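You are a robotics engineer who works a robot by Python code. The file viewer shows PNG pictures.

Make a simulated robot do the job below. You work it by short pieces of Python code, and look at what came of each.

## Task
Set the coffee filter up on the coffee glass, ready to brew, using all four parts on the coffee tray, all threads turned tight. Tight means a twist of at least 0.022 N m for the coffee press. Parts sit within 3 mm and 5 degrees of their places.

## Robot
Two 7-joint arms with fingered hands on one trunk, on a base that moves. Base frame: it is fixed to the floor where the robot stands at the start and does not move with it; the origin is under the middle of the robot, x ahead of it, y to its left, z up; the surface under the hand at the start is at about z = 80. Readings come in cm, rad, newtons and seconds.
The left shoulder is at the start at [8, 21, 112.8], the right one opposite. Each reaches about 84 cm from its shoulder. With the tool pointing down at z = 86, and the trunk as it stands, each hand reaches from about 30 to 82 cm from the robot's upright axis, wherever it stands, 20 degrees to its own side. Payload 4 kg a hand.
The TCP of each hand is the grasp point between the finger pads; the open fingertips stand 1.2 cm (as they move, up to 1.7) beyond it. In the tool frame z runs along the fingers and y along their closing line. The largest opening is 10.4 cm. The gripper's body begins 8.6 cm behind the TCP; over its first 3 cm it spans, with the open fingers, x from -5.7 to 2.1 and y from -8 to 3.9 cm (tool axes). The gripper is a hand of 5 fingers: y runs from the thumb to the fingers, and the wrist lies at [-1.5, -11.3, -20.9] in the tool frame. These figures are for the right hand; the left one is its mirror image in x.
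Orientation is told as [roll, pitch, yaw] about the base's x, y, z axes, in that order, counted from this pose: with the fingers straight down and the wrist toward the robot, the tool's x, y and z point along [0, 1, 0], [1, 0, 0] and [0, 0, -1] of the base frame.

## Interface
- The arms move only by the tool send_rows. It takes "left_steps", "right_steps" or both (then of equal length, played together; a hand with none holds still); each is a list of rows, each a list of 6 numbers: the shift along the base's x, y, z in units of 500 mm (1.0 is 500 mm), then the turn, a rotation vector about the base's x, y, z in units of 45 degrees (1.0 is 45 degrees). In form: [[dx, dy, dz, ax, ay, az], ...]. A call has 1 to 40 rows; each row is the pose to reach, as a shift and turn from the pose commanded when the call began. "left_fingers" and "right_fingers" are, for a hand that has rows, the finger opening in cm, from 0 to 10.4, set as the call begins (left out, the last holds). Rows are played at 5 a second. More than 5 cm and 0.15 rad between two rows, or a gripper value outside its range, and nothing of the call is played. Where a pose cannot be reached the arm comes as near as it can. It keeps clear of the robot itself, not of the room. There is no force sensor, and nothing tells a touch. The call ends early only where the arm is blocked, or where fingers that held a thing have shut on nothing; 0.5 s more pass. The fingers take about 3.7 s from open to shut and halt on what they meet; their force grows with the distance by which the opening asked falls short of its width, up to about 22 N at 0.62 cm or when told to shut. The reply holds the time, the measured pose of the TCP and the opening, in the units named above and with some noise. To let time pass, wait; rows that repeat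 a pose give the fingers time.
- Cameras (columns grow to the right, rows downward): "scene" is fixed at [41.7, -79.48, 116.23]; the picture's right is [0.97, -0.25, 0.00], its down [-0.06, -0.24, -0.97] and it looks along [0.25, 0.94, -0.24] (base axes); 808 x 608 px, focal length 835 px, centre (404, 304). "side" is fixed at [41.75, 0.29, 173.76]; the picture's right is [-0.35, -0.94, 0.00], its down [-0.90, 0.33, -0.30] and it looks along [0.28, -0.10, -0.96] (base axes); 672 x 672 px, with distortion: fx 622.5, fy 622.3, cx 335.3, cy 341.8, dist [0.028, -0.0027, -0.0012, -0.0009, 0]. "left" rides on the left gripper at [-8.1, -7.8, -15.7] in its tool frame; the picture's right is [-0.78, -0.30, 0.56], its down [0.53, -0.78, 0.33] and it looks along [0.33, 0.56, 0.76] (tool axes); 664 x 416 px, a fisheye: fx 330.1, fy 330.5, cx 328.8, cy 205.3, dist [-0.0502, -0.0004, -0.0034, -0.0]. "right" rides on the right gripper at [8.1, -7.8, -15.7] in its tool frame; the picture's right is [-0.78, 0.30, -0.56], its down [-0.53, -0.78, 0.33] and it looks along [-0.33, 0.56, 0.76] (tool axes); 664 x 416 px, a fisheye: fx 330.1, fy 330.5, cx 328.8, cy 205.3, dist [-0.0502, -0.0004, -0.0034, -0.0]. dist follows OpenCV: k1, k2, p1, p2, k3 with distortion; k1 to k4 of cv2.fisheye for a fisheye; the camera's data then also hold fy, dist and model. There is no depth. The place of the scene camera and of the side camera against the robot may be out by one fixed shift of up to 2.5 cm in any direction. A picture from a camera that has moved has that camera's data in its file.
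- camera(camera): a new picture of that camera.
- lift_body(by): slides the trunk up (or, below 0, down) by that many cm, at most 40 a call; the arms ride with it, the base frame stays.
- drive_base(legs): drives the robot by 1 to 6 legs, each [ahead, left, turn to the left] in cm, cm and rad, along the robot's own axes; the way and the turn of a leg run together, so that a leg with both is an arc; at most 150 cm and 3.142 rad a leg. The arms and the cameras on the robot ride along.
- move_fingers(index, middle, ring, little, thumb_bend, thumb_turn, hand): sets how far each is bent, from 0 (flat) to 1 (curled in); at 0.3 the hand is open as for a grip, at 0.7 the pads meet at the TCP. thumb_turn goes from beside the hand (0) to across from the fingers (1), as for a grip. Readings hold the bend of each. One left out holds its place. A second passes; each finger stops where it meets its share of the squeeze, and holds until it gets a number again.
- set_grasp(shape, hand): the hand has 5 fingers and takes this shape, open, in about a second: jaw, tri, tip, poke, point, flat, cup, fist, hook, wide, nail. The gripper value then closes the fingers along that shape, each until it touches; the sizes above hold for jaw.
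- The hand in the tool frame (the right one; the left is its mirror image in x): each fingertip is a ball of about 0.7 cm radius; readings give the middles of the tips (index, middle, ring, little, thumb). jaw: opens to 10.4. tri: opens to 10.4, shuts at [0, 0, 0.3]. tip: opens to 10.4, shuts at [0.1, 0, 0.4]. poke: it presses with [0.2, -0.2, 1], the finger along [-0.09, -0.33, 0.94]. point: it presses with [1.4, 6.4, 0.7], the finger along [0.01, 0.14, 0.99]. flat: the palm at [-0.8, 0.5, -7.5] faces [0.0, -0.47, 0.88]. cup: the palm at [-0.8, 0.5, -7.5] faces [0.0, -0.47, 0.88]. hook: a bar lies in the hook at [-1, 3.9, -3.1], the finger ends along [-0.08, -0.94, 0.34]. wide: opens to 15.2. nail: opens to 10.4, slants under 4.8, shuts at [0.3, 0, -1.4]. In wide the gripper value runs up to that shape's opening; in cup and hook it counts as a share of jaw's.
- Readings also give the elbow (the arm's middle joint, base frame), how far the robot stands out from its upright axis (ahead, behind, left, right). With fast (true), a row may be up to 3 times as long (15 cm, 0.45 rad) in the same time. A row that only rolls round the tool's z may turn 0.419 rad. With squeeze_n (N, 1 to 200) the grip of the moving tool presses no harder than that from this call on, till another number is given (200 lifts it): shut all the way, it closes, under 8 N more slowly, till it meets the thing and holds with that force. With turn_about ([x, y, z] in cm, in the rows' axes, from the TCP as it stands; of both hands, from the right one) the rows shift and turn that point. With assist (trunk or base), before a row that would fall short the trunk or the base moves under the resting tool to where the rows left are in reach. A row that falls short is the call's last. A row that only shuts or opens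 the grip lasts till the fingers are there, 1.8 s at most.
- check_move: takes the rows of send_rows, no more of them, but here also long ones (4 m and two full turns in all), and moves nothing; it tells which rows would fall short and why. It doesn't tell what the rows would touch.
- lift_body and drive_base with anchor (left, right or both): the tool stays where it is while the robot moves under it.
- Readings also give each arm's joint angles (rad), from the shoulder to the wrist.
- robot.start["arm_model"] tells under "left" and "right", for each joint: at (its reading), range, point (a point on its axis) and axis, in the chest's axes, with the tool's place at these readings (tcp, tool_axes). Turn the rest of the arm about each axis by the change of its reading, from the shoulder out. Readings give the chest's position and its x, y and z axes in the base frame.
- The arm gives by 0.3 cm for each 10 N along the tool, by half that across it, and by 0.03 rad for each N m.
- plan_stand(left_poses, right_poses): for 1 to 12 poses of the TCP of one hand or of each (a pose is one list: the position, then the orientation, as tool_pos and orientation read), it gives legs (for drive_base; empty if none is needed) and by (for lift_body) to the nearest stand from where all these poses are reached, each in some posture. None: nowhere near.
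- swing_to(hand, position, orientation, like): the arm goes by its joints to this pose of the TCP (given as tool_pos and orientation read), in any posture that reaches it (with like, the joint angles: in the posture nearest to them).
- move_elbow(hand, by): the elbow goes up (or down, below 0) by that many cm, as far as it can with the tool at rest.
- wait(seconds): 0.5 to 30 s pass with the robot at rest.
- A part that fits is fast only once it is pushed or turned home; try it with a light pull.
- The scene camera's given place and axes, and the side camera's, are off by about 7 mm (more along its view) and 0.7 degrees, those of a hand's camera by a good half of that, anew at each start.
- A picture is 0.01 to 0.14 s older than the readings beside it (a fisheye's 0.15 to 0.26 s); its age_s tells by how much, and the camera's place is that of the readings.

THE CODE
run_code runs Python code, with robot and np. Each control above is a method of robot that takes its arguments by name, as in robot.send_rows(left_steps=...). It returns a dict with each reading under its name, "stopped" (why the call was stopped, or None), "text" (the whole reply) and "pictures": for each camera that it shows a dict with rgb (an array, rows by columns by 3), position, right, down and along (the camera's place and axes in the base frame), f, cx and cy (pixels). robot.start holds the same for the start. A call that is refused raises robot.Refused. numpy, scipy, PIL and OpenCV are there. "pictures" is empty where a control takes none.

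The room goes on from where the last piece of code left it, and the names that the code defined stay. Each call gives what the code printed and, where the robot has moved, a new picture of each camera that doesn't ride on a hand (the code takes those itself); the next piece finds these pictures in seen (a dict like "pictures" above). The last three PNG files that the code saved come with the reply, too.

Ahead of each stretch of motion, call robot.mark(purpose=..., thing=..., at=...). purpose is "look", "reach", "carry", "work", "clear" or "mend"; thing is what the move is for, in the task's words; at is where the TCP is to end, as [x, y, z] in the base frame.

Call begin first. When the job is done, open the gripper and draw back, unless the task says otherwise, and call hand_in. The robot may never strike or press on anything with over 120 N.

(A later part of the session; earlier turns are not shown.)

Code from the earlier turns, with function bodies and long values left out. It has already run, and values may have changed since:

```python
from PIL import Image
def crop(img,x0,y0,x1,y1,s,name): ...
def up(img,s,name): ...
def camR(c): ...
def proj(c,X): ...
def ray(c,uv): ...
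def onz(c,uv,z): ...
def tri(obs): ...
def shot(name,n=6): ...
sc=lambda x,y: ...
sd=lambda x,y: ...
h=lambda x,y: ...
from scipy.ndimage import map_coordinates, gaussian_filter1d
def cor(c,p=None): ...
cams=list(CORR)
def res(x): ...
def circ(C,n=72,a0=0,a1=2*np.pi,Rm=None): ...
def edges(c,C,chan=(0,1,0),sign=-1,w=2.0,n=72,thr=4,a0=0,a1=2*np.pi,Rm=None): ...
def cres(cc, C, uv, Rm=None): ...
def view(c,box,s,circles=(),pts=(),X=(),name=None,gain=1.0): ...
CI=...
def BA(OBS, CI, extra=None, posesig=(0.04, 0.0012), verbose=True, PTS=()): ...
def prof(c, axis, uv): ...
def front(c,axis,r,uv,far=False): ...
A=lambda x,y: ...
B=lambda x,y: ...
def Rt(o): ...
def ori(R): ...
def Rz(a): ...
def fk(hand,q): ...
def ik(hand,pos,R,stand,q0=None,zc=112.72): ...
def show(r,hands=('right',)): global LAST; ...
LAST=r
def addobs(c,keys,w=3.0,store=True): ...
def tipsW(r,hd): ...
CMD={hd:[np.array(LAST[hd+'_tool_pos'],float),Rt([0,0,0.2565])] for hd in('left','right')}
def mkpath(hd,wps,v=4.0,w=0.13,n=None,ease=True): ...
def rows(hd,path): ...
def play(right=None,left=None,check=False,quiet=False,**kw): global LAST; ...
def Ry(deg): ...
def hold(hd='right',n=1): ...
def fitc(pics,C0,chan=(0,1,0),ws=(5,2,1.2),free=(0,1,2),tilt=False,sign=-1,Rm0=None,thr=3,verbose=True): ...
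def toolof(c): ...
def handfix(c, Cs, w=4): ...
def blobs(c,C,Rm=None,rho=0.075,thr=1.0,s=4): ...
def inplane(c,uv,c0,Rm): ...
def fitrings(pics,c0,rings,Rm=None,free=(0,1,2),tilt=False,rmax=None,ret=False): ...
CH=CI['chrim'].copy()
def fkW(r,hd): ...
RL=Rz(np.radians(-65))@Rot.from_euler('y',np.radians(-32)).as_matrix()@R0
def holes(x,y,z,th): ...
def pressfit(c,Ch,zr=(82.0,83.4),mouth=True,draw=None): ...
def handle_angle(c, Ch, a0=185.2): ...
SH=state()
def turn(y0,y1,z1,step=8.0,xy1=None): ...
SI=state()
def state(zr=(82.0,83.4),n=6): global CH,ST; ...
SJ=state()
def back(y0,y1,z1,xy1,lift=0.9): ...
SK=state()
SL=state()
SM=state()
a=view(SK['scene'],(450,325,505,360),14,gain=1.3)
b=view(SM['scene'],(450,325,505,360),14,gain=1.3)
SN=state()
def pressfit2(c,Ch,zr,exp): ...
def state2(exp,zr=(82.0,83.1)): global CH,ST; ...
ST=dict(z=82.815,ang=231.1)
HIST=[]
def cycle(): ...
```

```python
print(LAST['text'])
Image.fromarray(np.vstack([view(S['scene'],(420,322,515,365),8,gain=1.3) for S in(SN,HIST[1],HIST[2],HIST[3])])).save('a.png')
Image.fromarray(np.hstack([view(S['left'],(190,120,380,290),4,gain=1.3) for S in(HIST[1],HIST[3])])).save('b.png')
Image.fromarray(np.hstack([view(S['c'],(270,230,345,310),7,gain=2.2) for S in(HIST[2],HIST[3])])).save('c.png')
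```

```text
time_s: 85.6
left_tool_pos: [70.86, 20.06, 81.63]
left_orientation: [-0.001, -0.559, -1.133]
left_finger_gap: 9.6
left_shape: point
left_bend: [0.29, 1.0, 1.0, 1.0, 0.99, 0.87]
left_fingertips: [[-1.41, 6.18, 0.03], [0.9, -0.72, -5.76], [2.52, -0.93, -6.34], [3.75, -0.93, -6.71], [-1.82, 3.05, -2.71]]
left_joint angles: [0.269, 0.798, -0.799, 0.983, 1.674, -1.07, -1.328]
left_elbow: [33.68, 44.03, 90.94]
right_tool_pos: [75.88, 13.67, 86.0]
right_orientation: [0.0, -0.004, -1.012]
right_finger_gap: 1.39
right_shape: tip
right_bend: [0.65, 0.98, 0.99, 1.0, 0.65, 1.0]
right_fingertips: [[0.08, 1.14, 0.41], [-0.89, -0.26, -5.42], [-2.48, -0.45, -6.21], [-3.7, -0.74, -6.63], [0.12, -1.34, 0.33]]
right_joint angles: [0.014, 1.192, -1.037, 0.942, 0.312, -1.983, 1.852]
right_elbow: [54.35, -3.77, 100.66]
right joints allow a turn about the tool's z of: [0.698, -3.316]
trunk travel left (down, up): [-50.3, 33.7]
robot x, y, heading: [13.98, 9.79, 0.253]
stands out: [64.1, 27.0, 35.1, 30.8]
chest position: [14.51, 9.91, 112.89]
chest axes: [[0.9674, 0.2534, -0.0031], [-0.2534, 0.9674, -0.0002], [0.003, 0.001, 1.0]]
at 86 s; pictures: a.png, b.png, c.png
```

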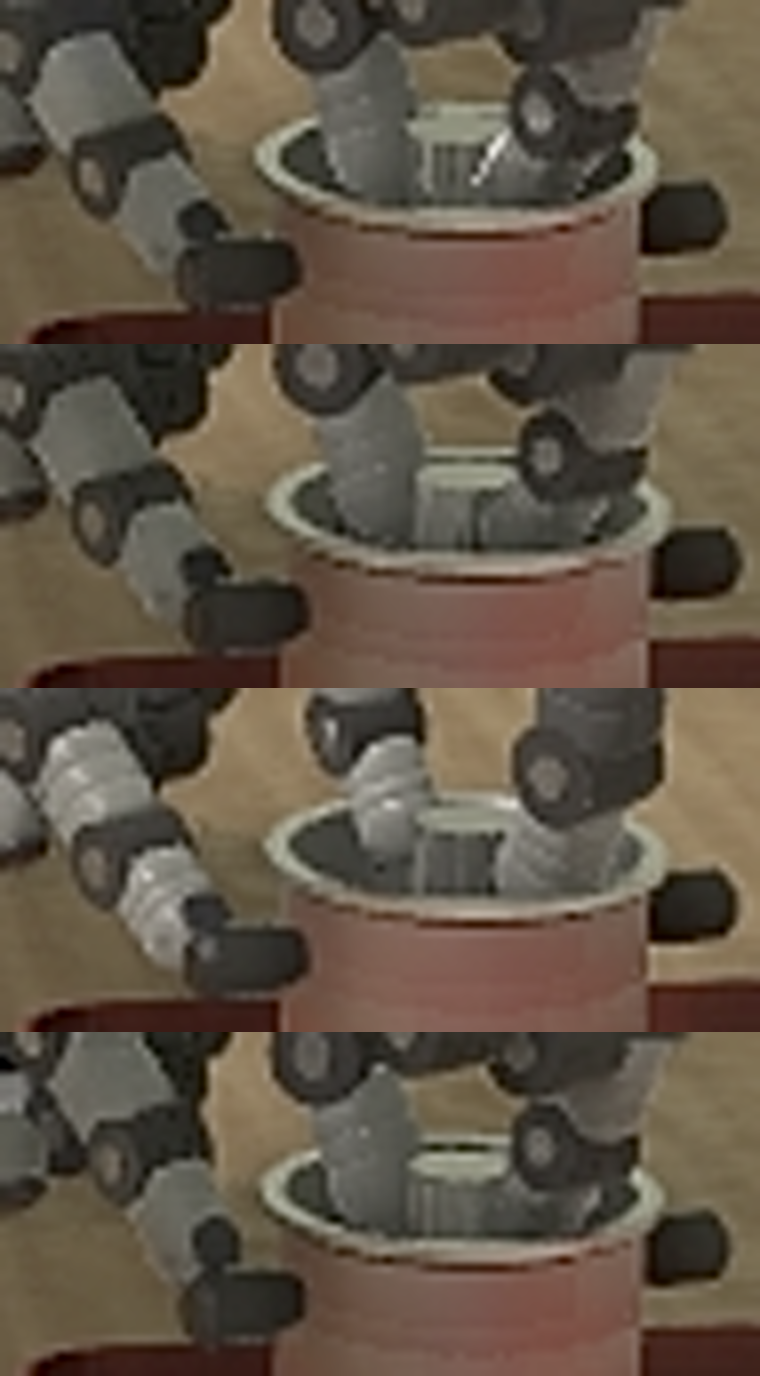

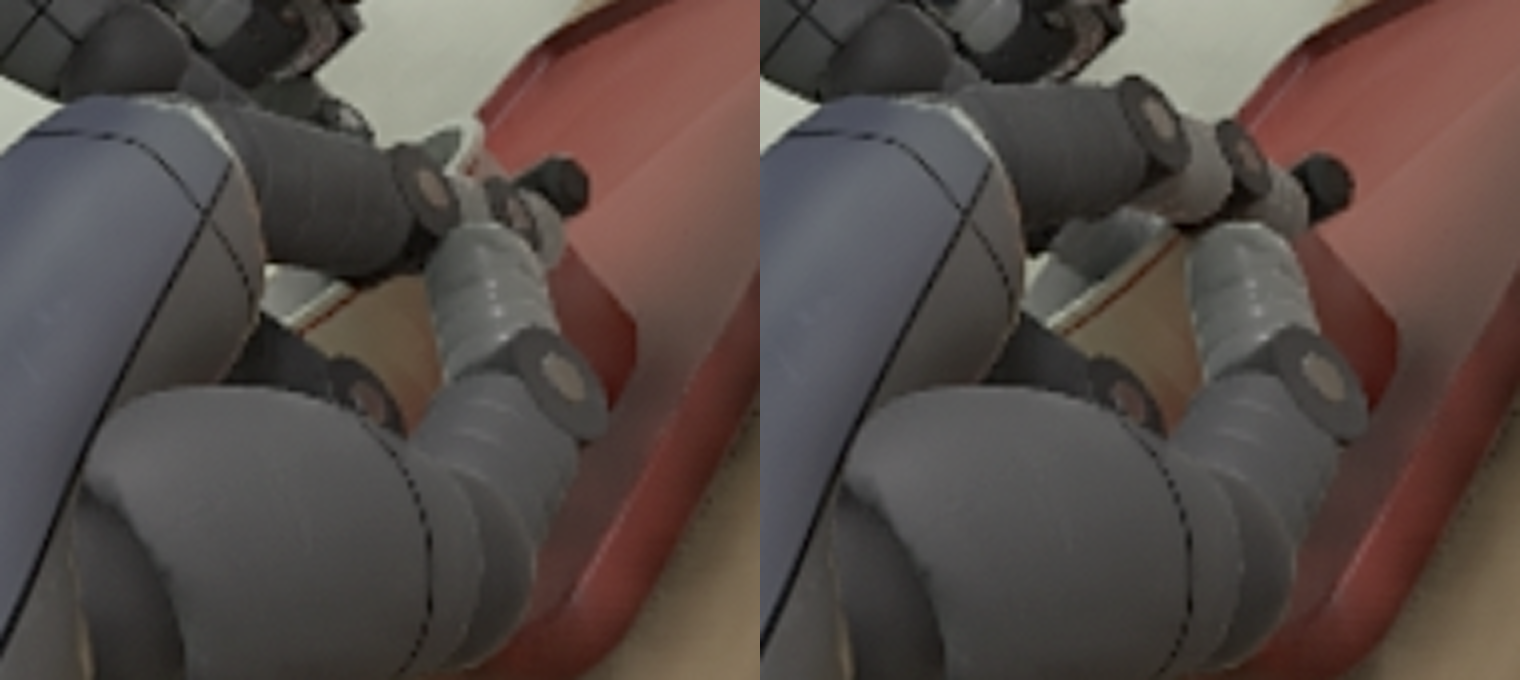

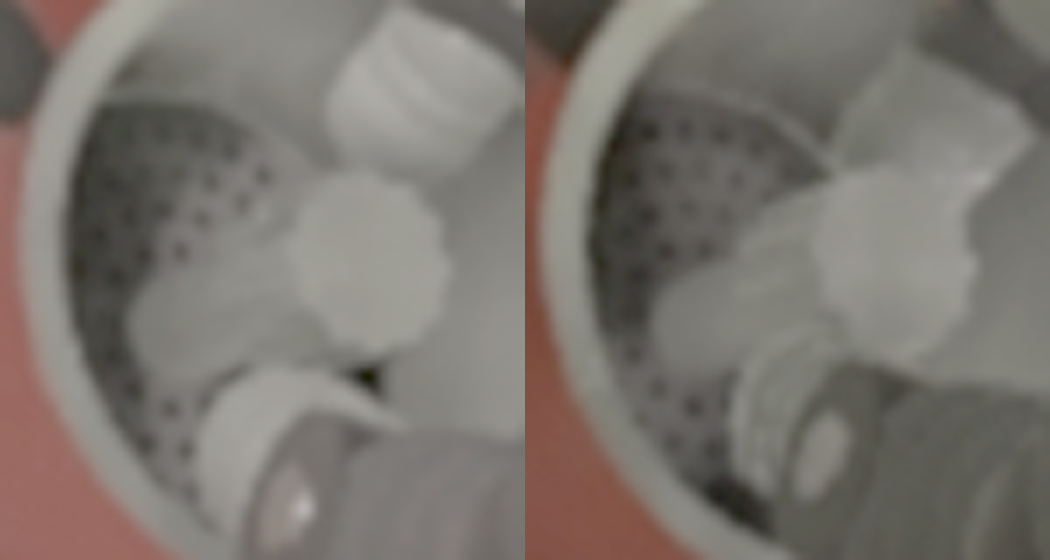

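```python
def knobz(c,Cn):
    cc=cor(c); u0=proj(cc,np.r_[Cn[:2],86.2])[0]; g=c['rgb'][...,1].astype(float)
    ys=np.arange(335,355,.05); xs=u0[0]+np.arange(-3.5,2.6,.5)
    v=np.mean([map_coordinates(g,[ys-.5,np.full(len(ys),x-.5)],order=1) for x in xs],0); d=gaussian_filter1d(v,10,order=1)
    k=ys[ys<346.5][d[ys<346.5].argmin()]; r_=ys[ys>349][d[ys>349].argmin()]
    return round(front(c,Cn,.84,(u0[0]-.5,k))-front(c,Cn,3.066,(u0[0]-.5,r_)),3)
print([float(knobz(S['scene'],S['Ch'])) for S in [SH,SI,SJ,SK,SL,SM,SN]+HIST])
z=82.73; zc=z+3.37; ang=ST['ang']
r=play(right=back(-58,108,zc,CH[:2]+[-.05,.08]),right_fingers=2.15,quiet=True)
S=state2(ang+1); HIST.append(S); print(knobz(S['scene'],CH),LAST['left_finger_gap'])
```

```text
[0.828, 0.816, 0.812, 0.812, 0.793, 0.794, 0.697, 0.69, 0.678, 0.684, 1.206]
   right meas-cmd [ 0.135  0.02  -0.1  ] [ 0.01   0.005 -0.003]
handfix [-0.02  -0.148  0.025] -> TCP [76.068 13.739 86.152]
press fit: score 0.56 z 82.718 angle 262.0 side 0.02 n 21 | score 0.55 z 82.715 angle 203.7 side 0.03 n 21 | score 0.55 z 82.742 angle 320.6 side 0.01 n 21
>> t 89.4 chamber [76.081 13.81 ] disc z 82.725 lag -1.2 (best -1.2) knob in tool [-0.03  0.05 -0.11] handle 188.4 58.2 gap 2.2 tips [0.06, 1.72, 0.38] [0.07, -1.82, 0.24] left [-1.41, 6.18, 0.03]
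0.634 9.6
at 89 s; pictures: scene, side, a.png, b.png
```

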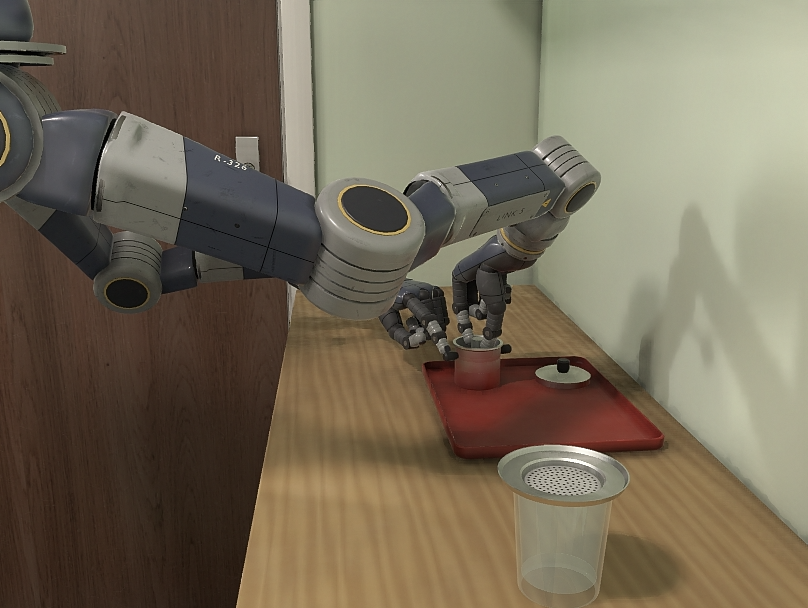

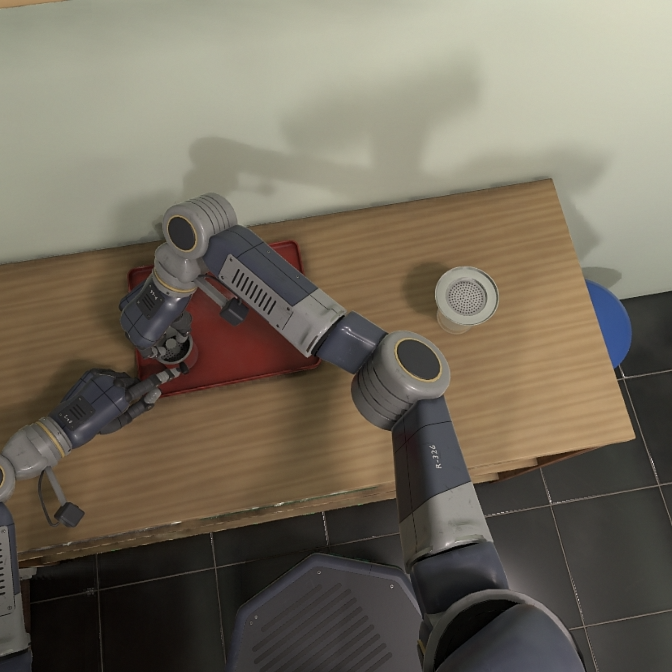

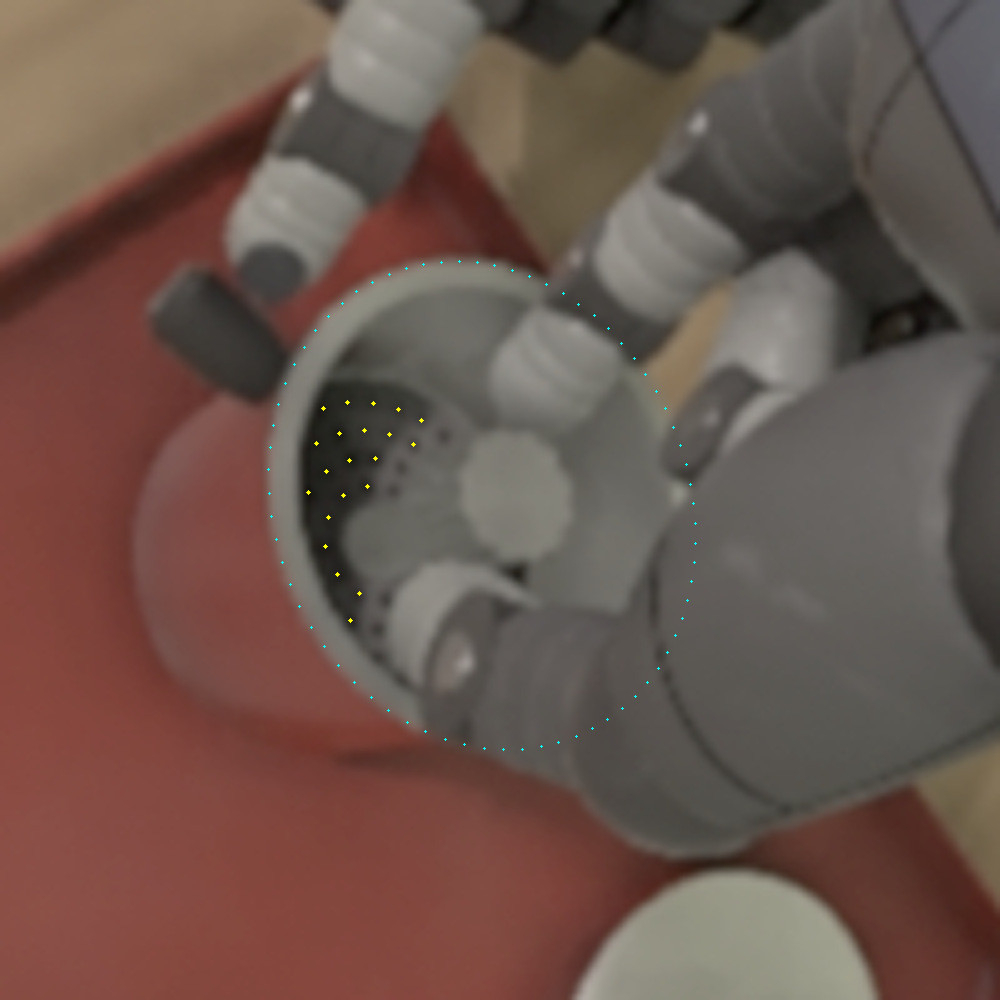

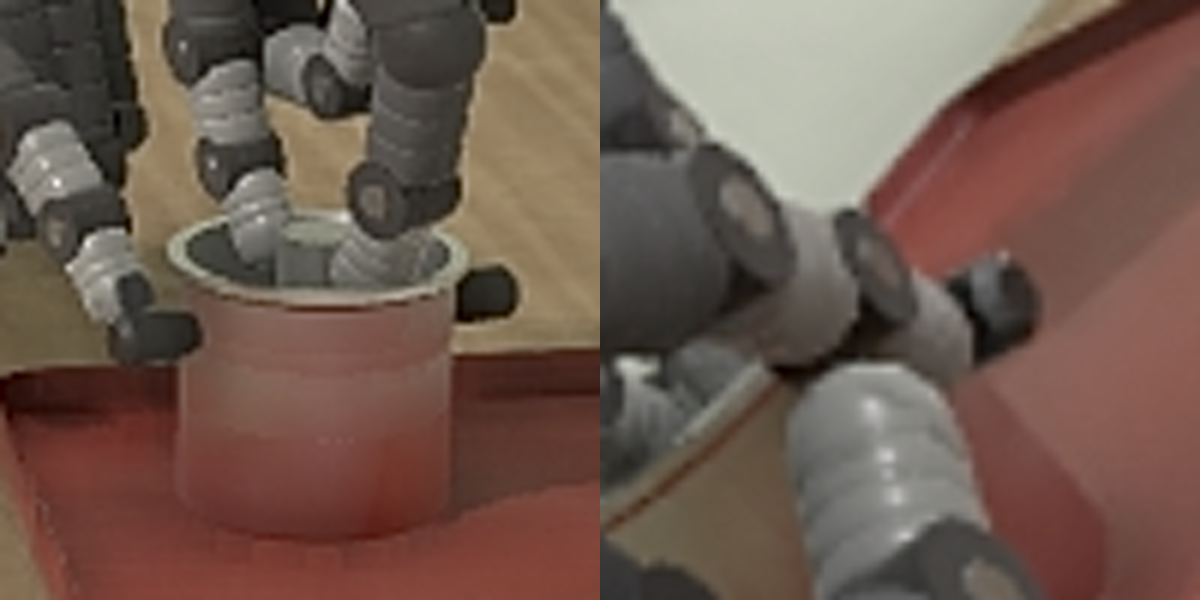

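```python
pr=hold()+turn(108,-58,zc-.13,step=8.3,xy1=np.array([75.85,13.68]))
pl0=CMD['left'][0].copy(); pl=[(pl0+np.array([-.03,.08,-.33])*min(1,i/3),RL) for i in range(len(pr))]
r=play(right=pr,left=pl,right_fingers=1.2,quiet=True)
S=state2(S['ang']-165); HIST.append(S); print(knobz(S['scene'],CH),LAST['left_finger_gap'])
```

```text
right meas-cmd [-0.09  0.   -0.  ] [-0.003  0.001 -0.006]
   left meas-cmd [-0.123  0.228  0.088] [-0.001  0.001  0.001]
handfix [ 0.01  -0.055 -0.021] -> TCP [75.96  13.877 85.983]
press fit: score 0.62 z 82.735 angle 99.3 side -0.01 n 22 | score 0.61 z 82.725 angle 40.7 side 0.00 n 22 | score 0.57 z 82.686 angle 156.7 side 0.00 n 20
>> t 94.7 chamber [76.12  13.821] disc z 82.715 lag 2.3 (best 2.3) knob in tool [ 0.1   0.14 -0.27] handle 188.2 61.3 gap 1.6 tips [0.08, 1.33, 0.39] [0.08, -1.4, 0.16] left [-1.41, 6.18, 0.03]
0.558 9.6
at 95 s; pictures: scene, side, a.png, b.png
```

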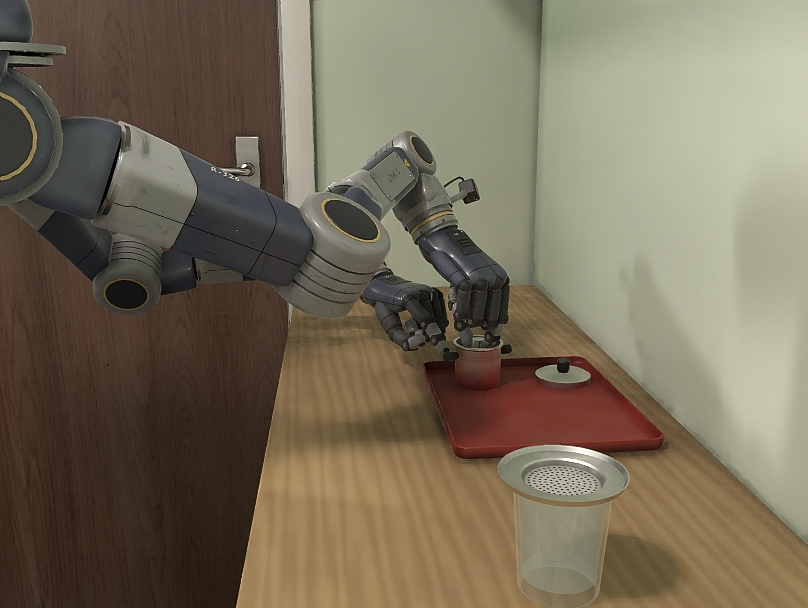

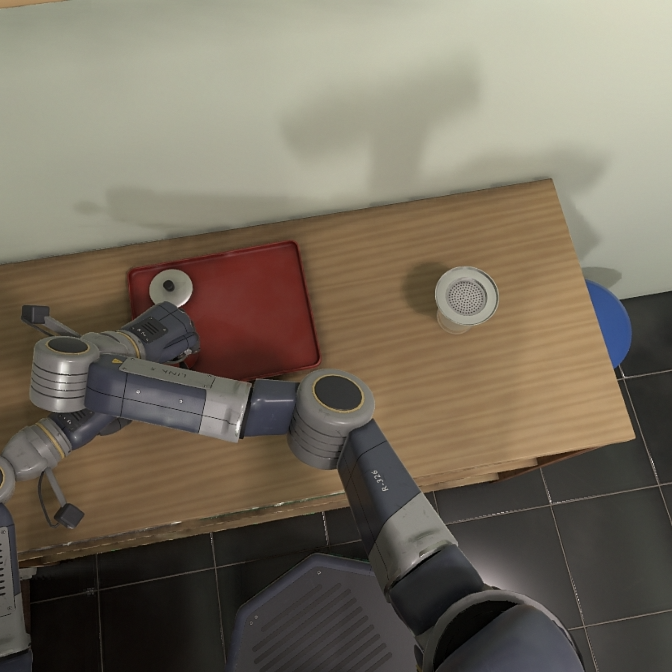

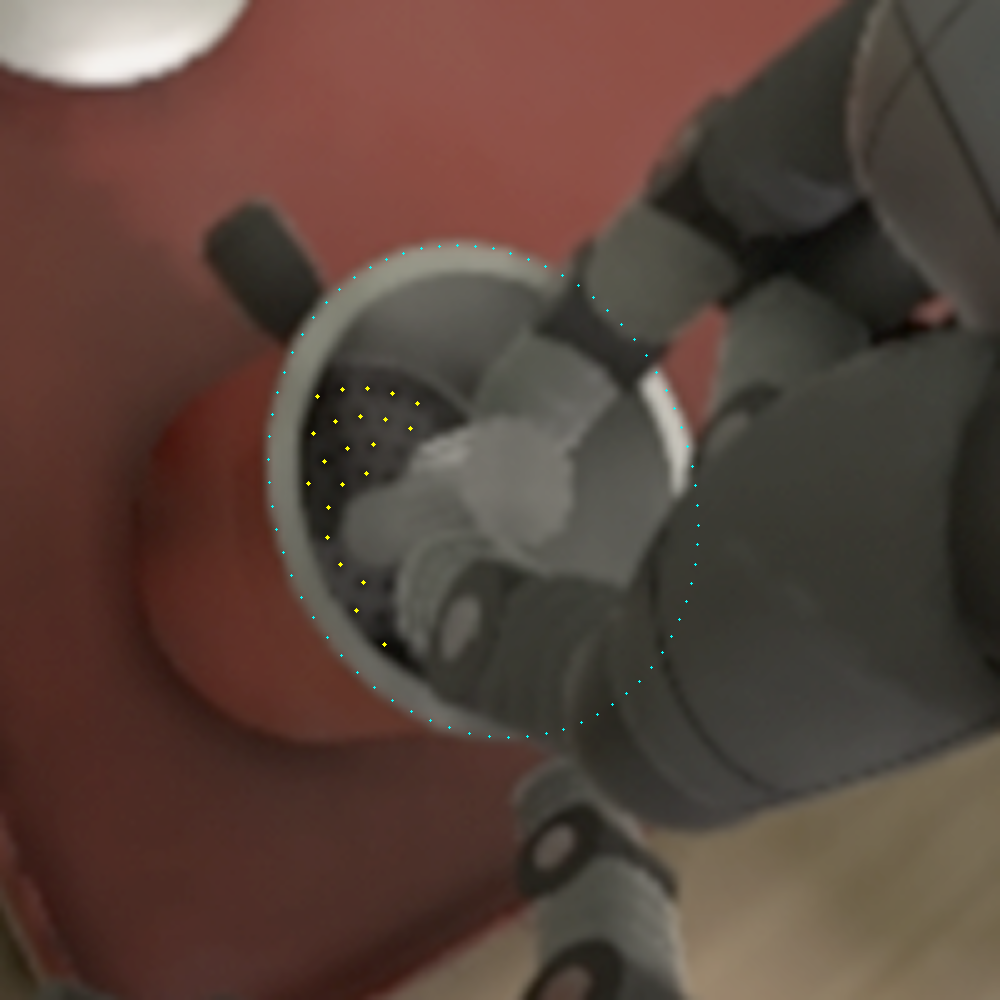

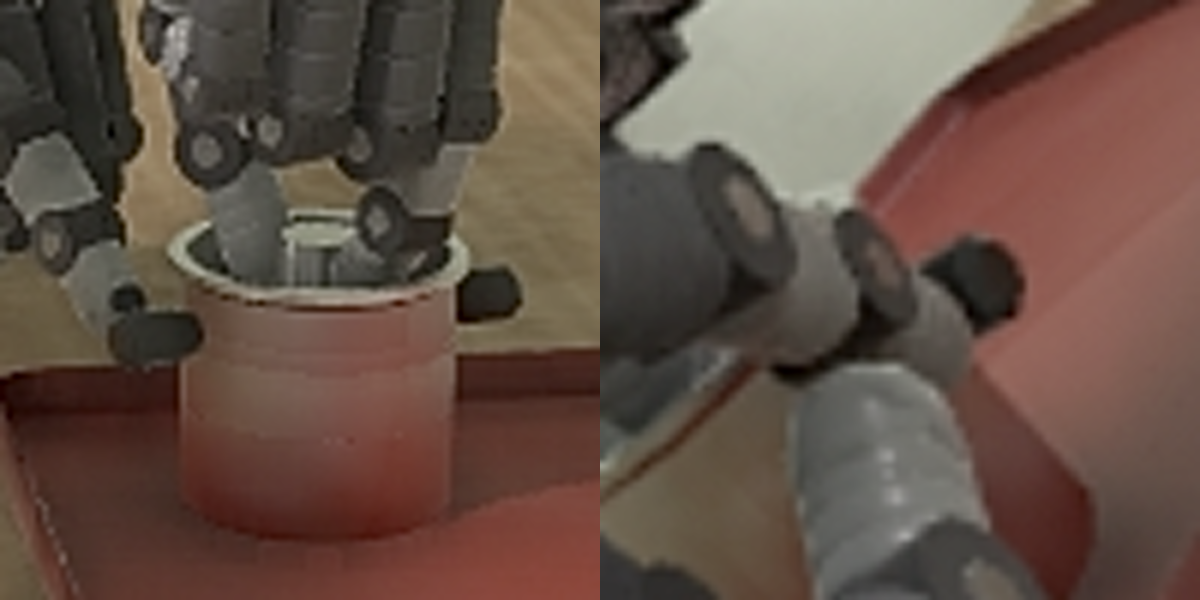

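```python
NS=6
def cycle():
    global NS
    z=82.97-.046*NS; ang=ST['ang']; zc=z+3.36
    r=play(right=back(-58,108,zc,CH[:2]+[-.05,.09]),right_fingers=2.12 if z>82.58 else 1.98,quiet=True)
    if r['stopped']: return False
    S=state2(ang+1); HIST.append(S)
    if abs(S['lag'])>6 or np.linalg.norm(CH[:2]-CMD['right'][0][:2])>.3: return False
    r=play(right=hold()+turn(108,-58,zc-.13,step=8.3,xy1=np.array([75.68,13.68])),right_fingers=1.2,quiet=True)
    if r['stopped']: return False
    NS+=1; S=state2(S['ang']-165); HIST.append(S); print('stroke',NS,'knob',knobz(S['scene'],CH))
    return abs(S['lag'])<4.5 and abs(S['ha']-187.5)<4 and np.linalg.norm(CH[:2]-[75.9,13.82])<.35 and abs(S['z']-(z-.046))<.09
for i in range(4):
    ok=cycle(); print('ok',ok)
    if not ok: break
```

```text
right meas-cmd [ 0.07   0.089 -0.134] [0.006 0.003 0.001]
handfix [ 0.046 -0.123  0.054] -> TCP [76.096 13.792 86.147]
press fit: score 0.52 z 82.666 angle 100.0 side 0.02 n 19 | score 0.51 z 82.700 angle 42.4 side 0.01 n 19 | score 0.51 z 82.665 angle 158.2 side 0.01 n 19
>> t 98.5 chamber [76.113 13.782] disc z 82.677 lag -0.3 (best -0.3) knob in tool [-0.01 -0.02 -0.07] handle 188.7 57.8 gap 2.16 tips [-0.02, 1.71, 0.43] [-0.02, -1.84, 0.32] left [-1.41, 6.18, 0.03]
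   right meas-cmd [ 0.16  -0.03  -0.024] [-0.003 -0.002 -0.002]
handfix [0.201 0.138 0.044] -> TCP [75.894 13.897 85.929]
press fit: score 0.52 z 82.652 angle 294.5 side -0.00 n 18 | score 0.52 z 82.650 angle 352.8 side -0.01 n 18 | score 0.51 z 82.644 angle 51.3 side -0.02 n 19
>> t 103.7 chamber [75.964 13.84 ] disc z 82.649 lag -0.5 (best -0.5) knob in tool [ 0.04  0.08 -0.26] handle 186.7 60.8 gap 1.78 tips [0.08, 1.29, 0.35] [0.04, -1.4, 0.29] left [-1.41, 6.18, 0.03]
stroke 7 knob 1.193
ok True
   right meas-cmd [ 0.066  0.01  -0.028] [ 0.008  0.002 -0.001]
handfix [ 0.02  -0.091 -0.118] -> TCP [75.974 13.768 85.962]
press fit: score 0.52 z 82.633 angle 237.1 side 0.02 n 19 | score 0.52 z 82.608 angle 178.3 side 0.03 n 20 | score 0.51 z 82.650 angle 296.0 side 0.01 n 19
>> t 106.9 chamber [75.929 13.817] disc z 82.630 lag 0.5 (best -58.4) knob in tool [ 0.03  0.05 -0.21] handle 188.4 58.2 gap 1.83 tips [0.03, 1.68, 0.39] [-0.03, -1.75, 0.31] left [-1.41, 6.18, 0.03]
   right meas-cmd [-0.08  -0.03  -0.098] [-0.004 -0.001 -0.001]
handfix [ 0.144  0.073 -0.055] -> TCP [75.79  13.877 85.891]
press fit: score 0.57 z 82.615 angle 131.9 side -0.00 n 21 | score 0.56 z 82.597 angle 72.9 side 0.00 n 21 | score 0.54 z 82.580 angle 189.6 side -0.00 n 20
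>> t 112.1 chamber [75.89  13.896] disc z 82.597 lag 0.9 (best 0.9) knob in tool [ 0.1   0.04 -0.25] handle 187.7 61.9 gap 1.67 tips [0.06, 1.21, 0.27] [0.01, -1.45, 0.2] left [-1.41, 6.18, 0.03]
stroke 8 knob 1.181
ok True
   right meas-cmd [ 0.06  -0.126  0.018] [ 0.007  0.005 -0.002]
handfix [ 0.007 -0.021  0.203] -> TCP [75.924 13.779 86.164]
press fit: score 0.54 z 82.577 angle 190.2 side 0.01 n 21 | score 0.54 z 82.592 angle 132.2 side 0.02 n 20 | score 0.53 z 82.579 angle 73.4 side 0.03 n 20
>> t 115.7 chamber [75.893 13.874] disc z 82.583 lag -0.7 (best 57.3) knob in tool [0.   0.09 0.04] handle 190.0 58.6 gap 2.11 tips [-0.05, 1.69, 0.4] [-0.03, -1.81, 0.25] left [-1.41, 6.18, 0.03]
   right meas-cmd [ 0.08   0.05  -0.192] [-0.005 -0.004  0.   ]
handfix [0.123 0.067 0.063] -> TCP [75.814 13.836 85.887]
press fit: score 0.14 z 83.176 angle 140.9 side 0.04 n 21 | score 0.14 z 83.194 angle 198.9 side 0.04 n 21 | score 0.14 z 83.158 angle 82.9 side 0.03 n 20
>> t 120.8 chamber [76.108 13.781] disc z 83.176 lag 115.7 (best 173.7) knob in tool [ 0.09  0.2  -0.83] handle 201.2 44.3 gap 1.15 tips [0.12, 1.26, 0.45] [0.08, -1.26, 0.29] left [-1.39, 6.34, -0.02]
stroke 9 knob 0.466
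ok False
at 121 s; pictures: scene, side, a.png, b.png
```

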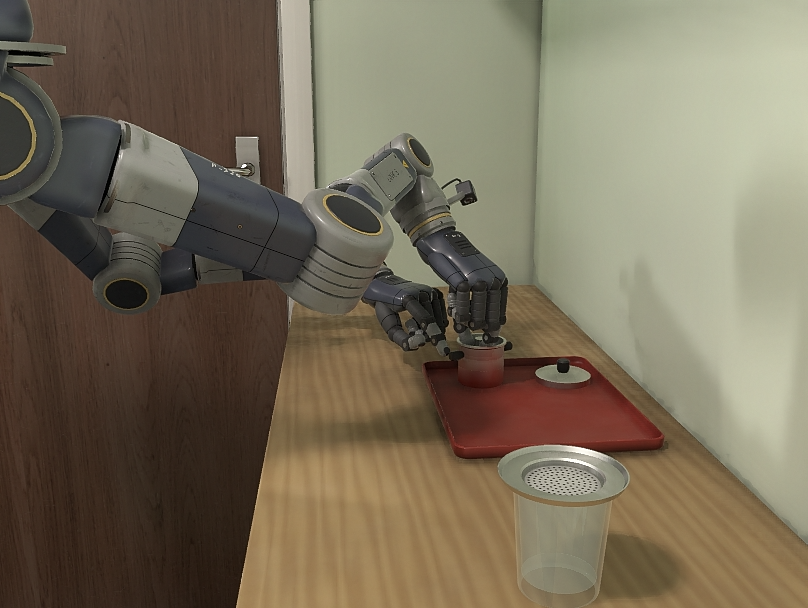

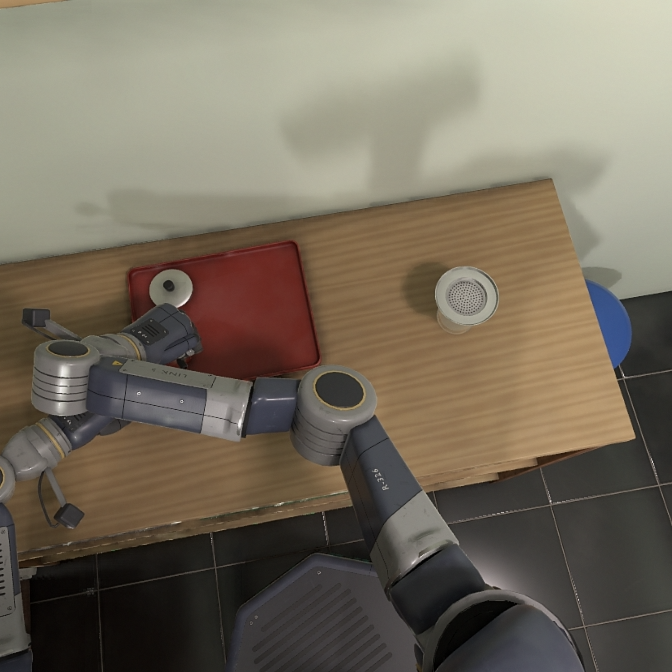

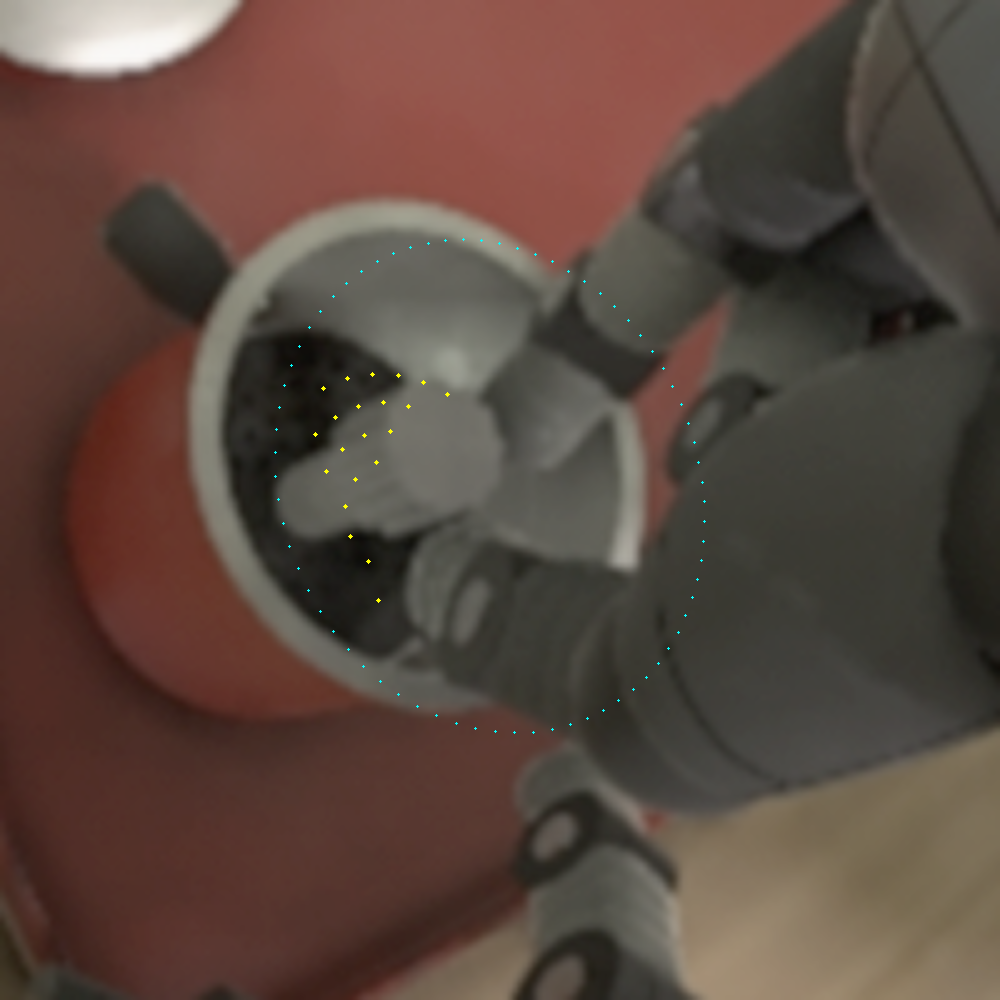

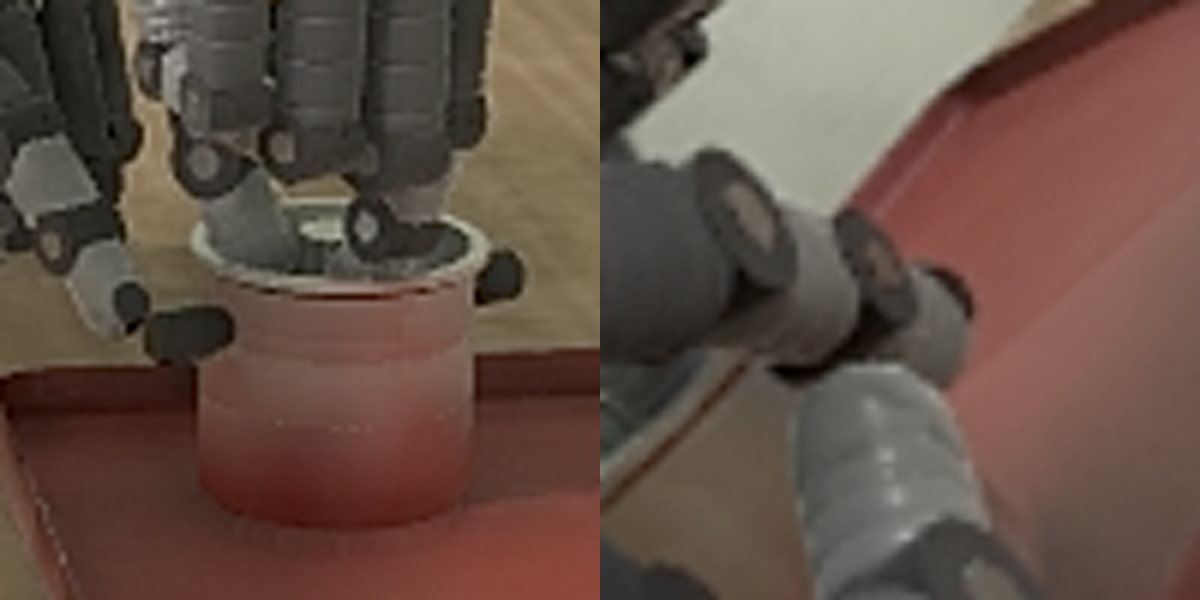

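```python
S=HIST[-1]; c=S['c']
g=onz(cor(c),(220+415/5,170+455/5),CH[2])[0]; print(g)
CH[:2]=g[:2]
prev=HIST[-2]
S=state2(prev['ang']-165); HIST[-1]=S
print('prev ang',prev['ang'],'prev handle',prev['ha'], handle_angle(S['c'],S['Ch'],205))
fitc([S['scene'],S['c']],CH,tilt=True,ws=(2,1.2))
view(S['scene'],(415,315,530,400),10,gain=1.3,circles=[CH,np.r_[CH[:2],80.6,2.83]],name='b.png')
view(S['side'],(120,300,240,410),8,gain=1.3,circles=[CH],name='c.png');
```

```text
[76.873 14.641 85.844]
handfix [0.11  0.078 0.047] -> TCP [75.801 13.848 85.871]
press fit: score 0.53 z 82.570 angle 84.1 side -0.01 n 29 | score 0.52 z 82.559 angle 25.5 side -0.01 n 28 | score 0.50 z 82.587 angle 142.8 side -0.02 n 28
>> t 120.8 chamber [76.789 14.41 ] disc z 82.572 lag 58.3 (best 116.9) knob in tool [ 1.14  0.06 -0.24] handle 196.4 62.9 gap 1.15 tips [0.12, 1.26, 0.45] [0.08, -1.26, 0.29] left [-1.39, 6.34, -0.02]
prev ang 132.2 prev handle 190.0 (np.float64(196.2), np.float64(62.8))
['scene', 'right'] [76.798 14.408 85.855  3.066] tilt deg [-0.09   0.212] n [78, 89] med 0.18
at 121 s; pictures: a.png, b.png, c.png
```

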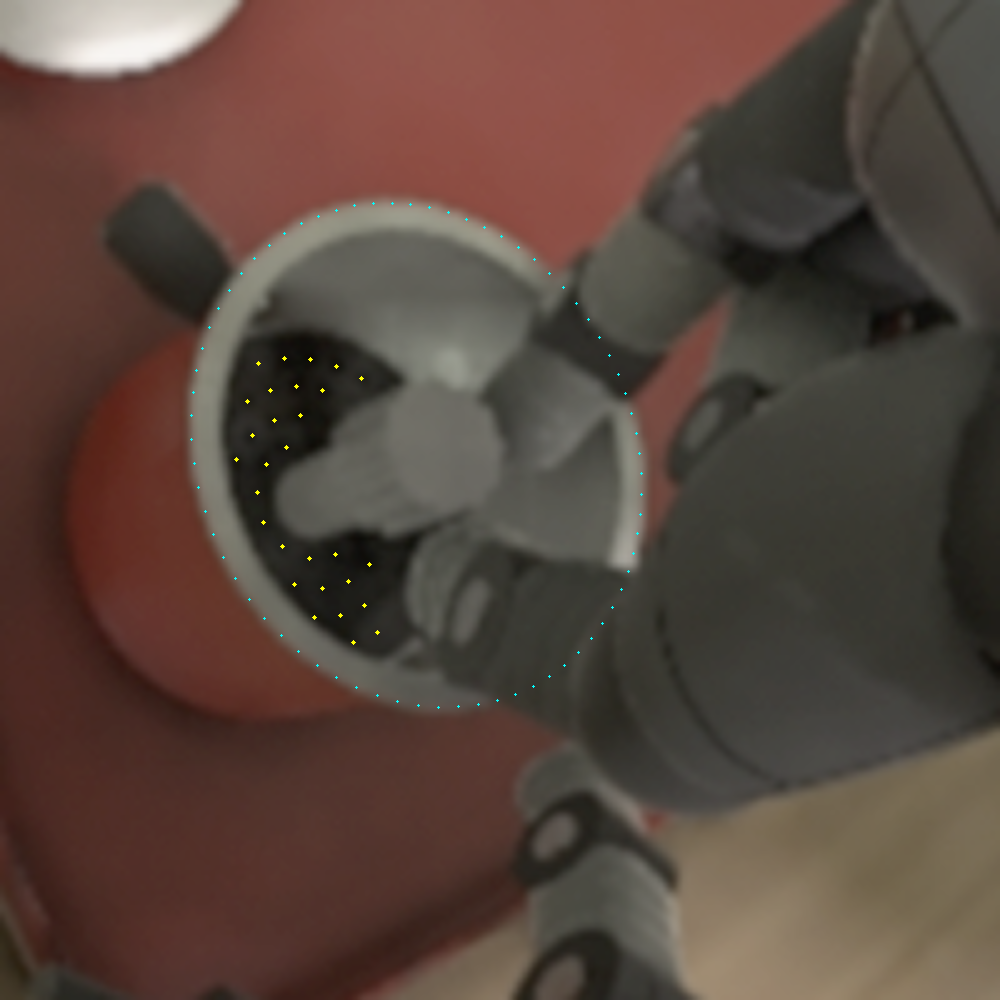

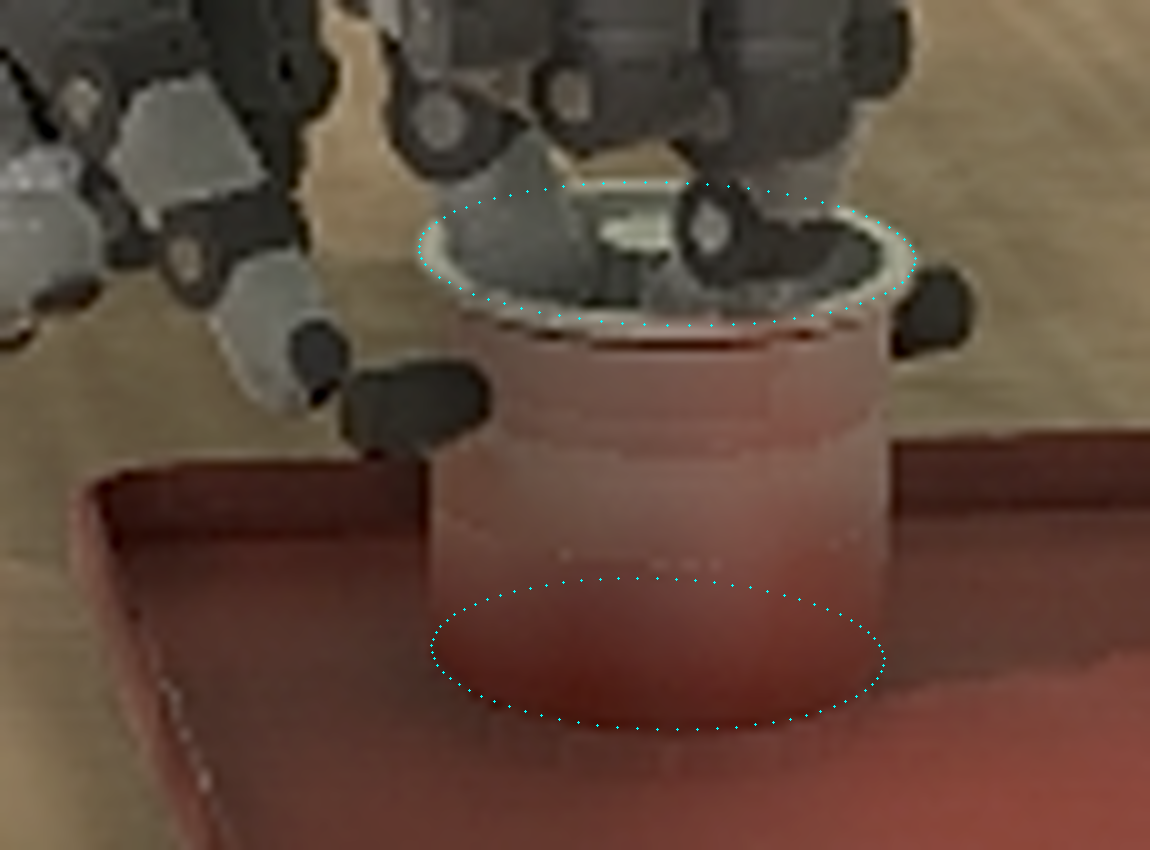

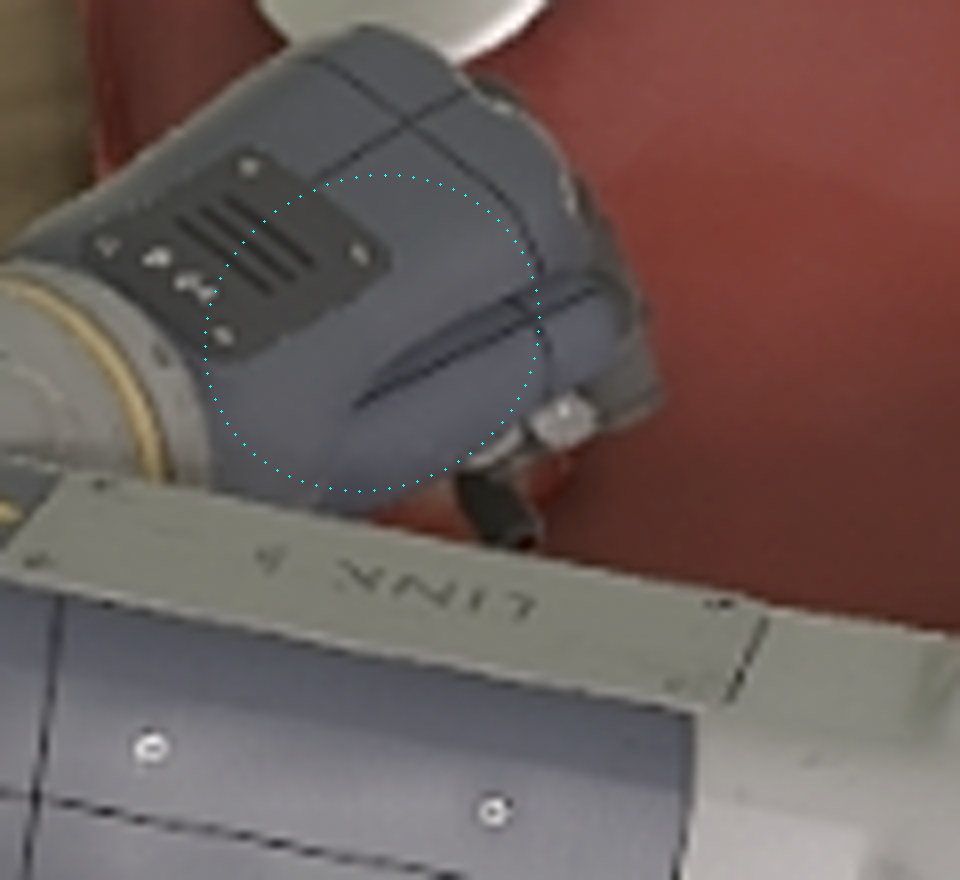

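```python
ball,err=tri([(cor(S['scene']),(415+283/10,315+360/10)),(cor(S['c']),(220+556/5,170+795/5))]); print(ball,err,tipsW(LAST,'left')[0])
ha=np.radians(196.3); uh=np.array([np.cos(ha),np.sin(ha),0]); vh=np.array([np.sin(ha),-np.cos(ha),0])
ball=(ball+tipsW(LAST,'left')[0]+[.1,0,.1])/2
dl=np.r_[CH[:2],84.62]+3.8*uh+1.36*vh-ball; print(dl); assert np.linalg.norm(dl)<1.3
robot.mark(purpose='work',thing='coffee press, turned tight',at=[CH[0],CH[1],85.9])
p0=CMD['right'][0].copy(); pm=np.r_[CH[:2]+[-.08,.03],87.1]
pr=[(p0+[.15,.1,.55],Ry(-58)),(p0+[.6,.4,1.15],Ry(-55)),(pm,Ry(-47))]+[(pm,Ry(y)) for y in(-34,-15,4,23,42,61,80,94,102)]+[(np.r_[CH[:2]+[-.06,.1],z],Ry(y)) for z,y in((86.7,107),(86.15,108),(85.9,108))]
pl0=CMD['left'][0].copy(); pl=[(pl0+dl*np.clip((i-2)/6,0,1),RL) for i in range(len(pr))]
r=play(right=pr,left=pl,right_fingers=1.95,quiet=True)
S=state2(25.5); HIST.append(S)
```

```text
[72.04  14.833 84.692] [array([0.7, 0.1]), array([0.4, 1.3])] [71.898 14.675 84.736]
[ 0.741 -0.105 -0.144]
   right meas-cmd [ 0.091 -0.04  -0.11 ] [ 0.006  0.004 -0.003]
   left meas-cmd [-0.074  0.233  0.022] [-0.002  0.    -0.   ]
handfix [ 0.077 -0.044  0.136] -> TCP [76.822 14.299 85.854]
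press fit: score 0.55 z 82.558 angle 29.4 side -0.00 n 21 | score 0.55 z 82.542 angle 330.7 side 0.00 n 21 | score 0.53 z 82.590 angle 88.1 side -0.01 n 20
>> t 124.3 chamber [76.488 14.261] disc z 82.563 lag 3.9 (best 3.9) knob in tool [ 0.33  0.07 -0.25] handle 198.7 57.4 gap 2.11 tips [0.05, 1.58, 0.31] [-0.01, -1.71, 0.29] left [-1.27, 6.23, 0.02]
at 124 s; pictures: scene, side, a.png, b.png
```

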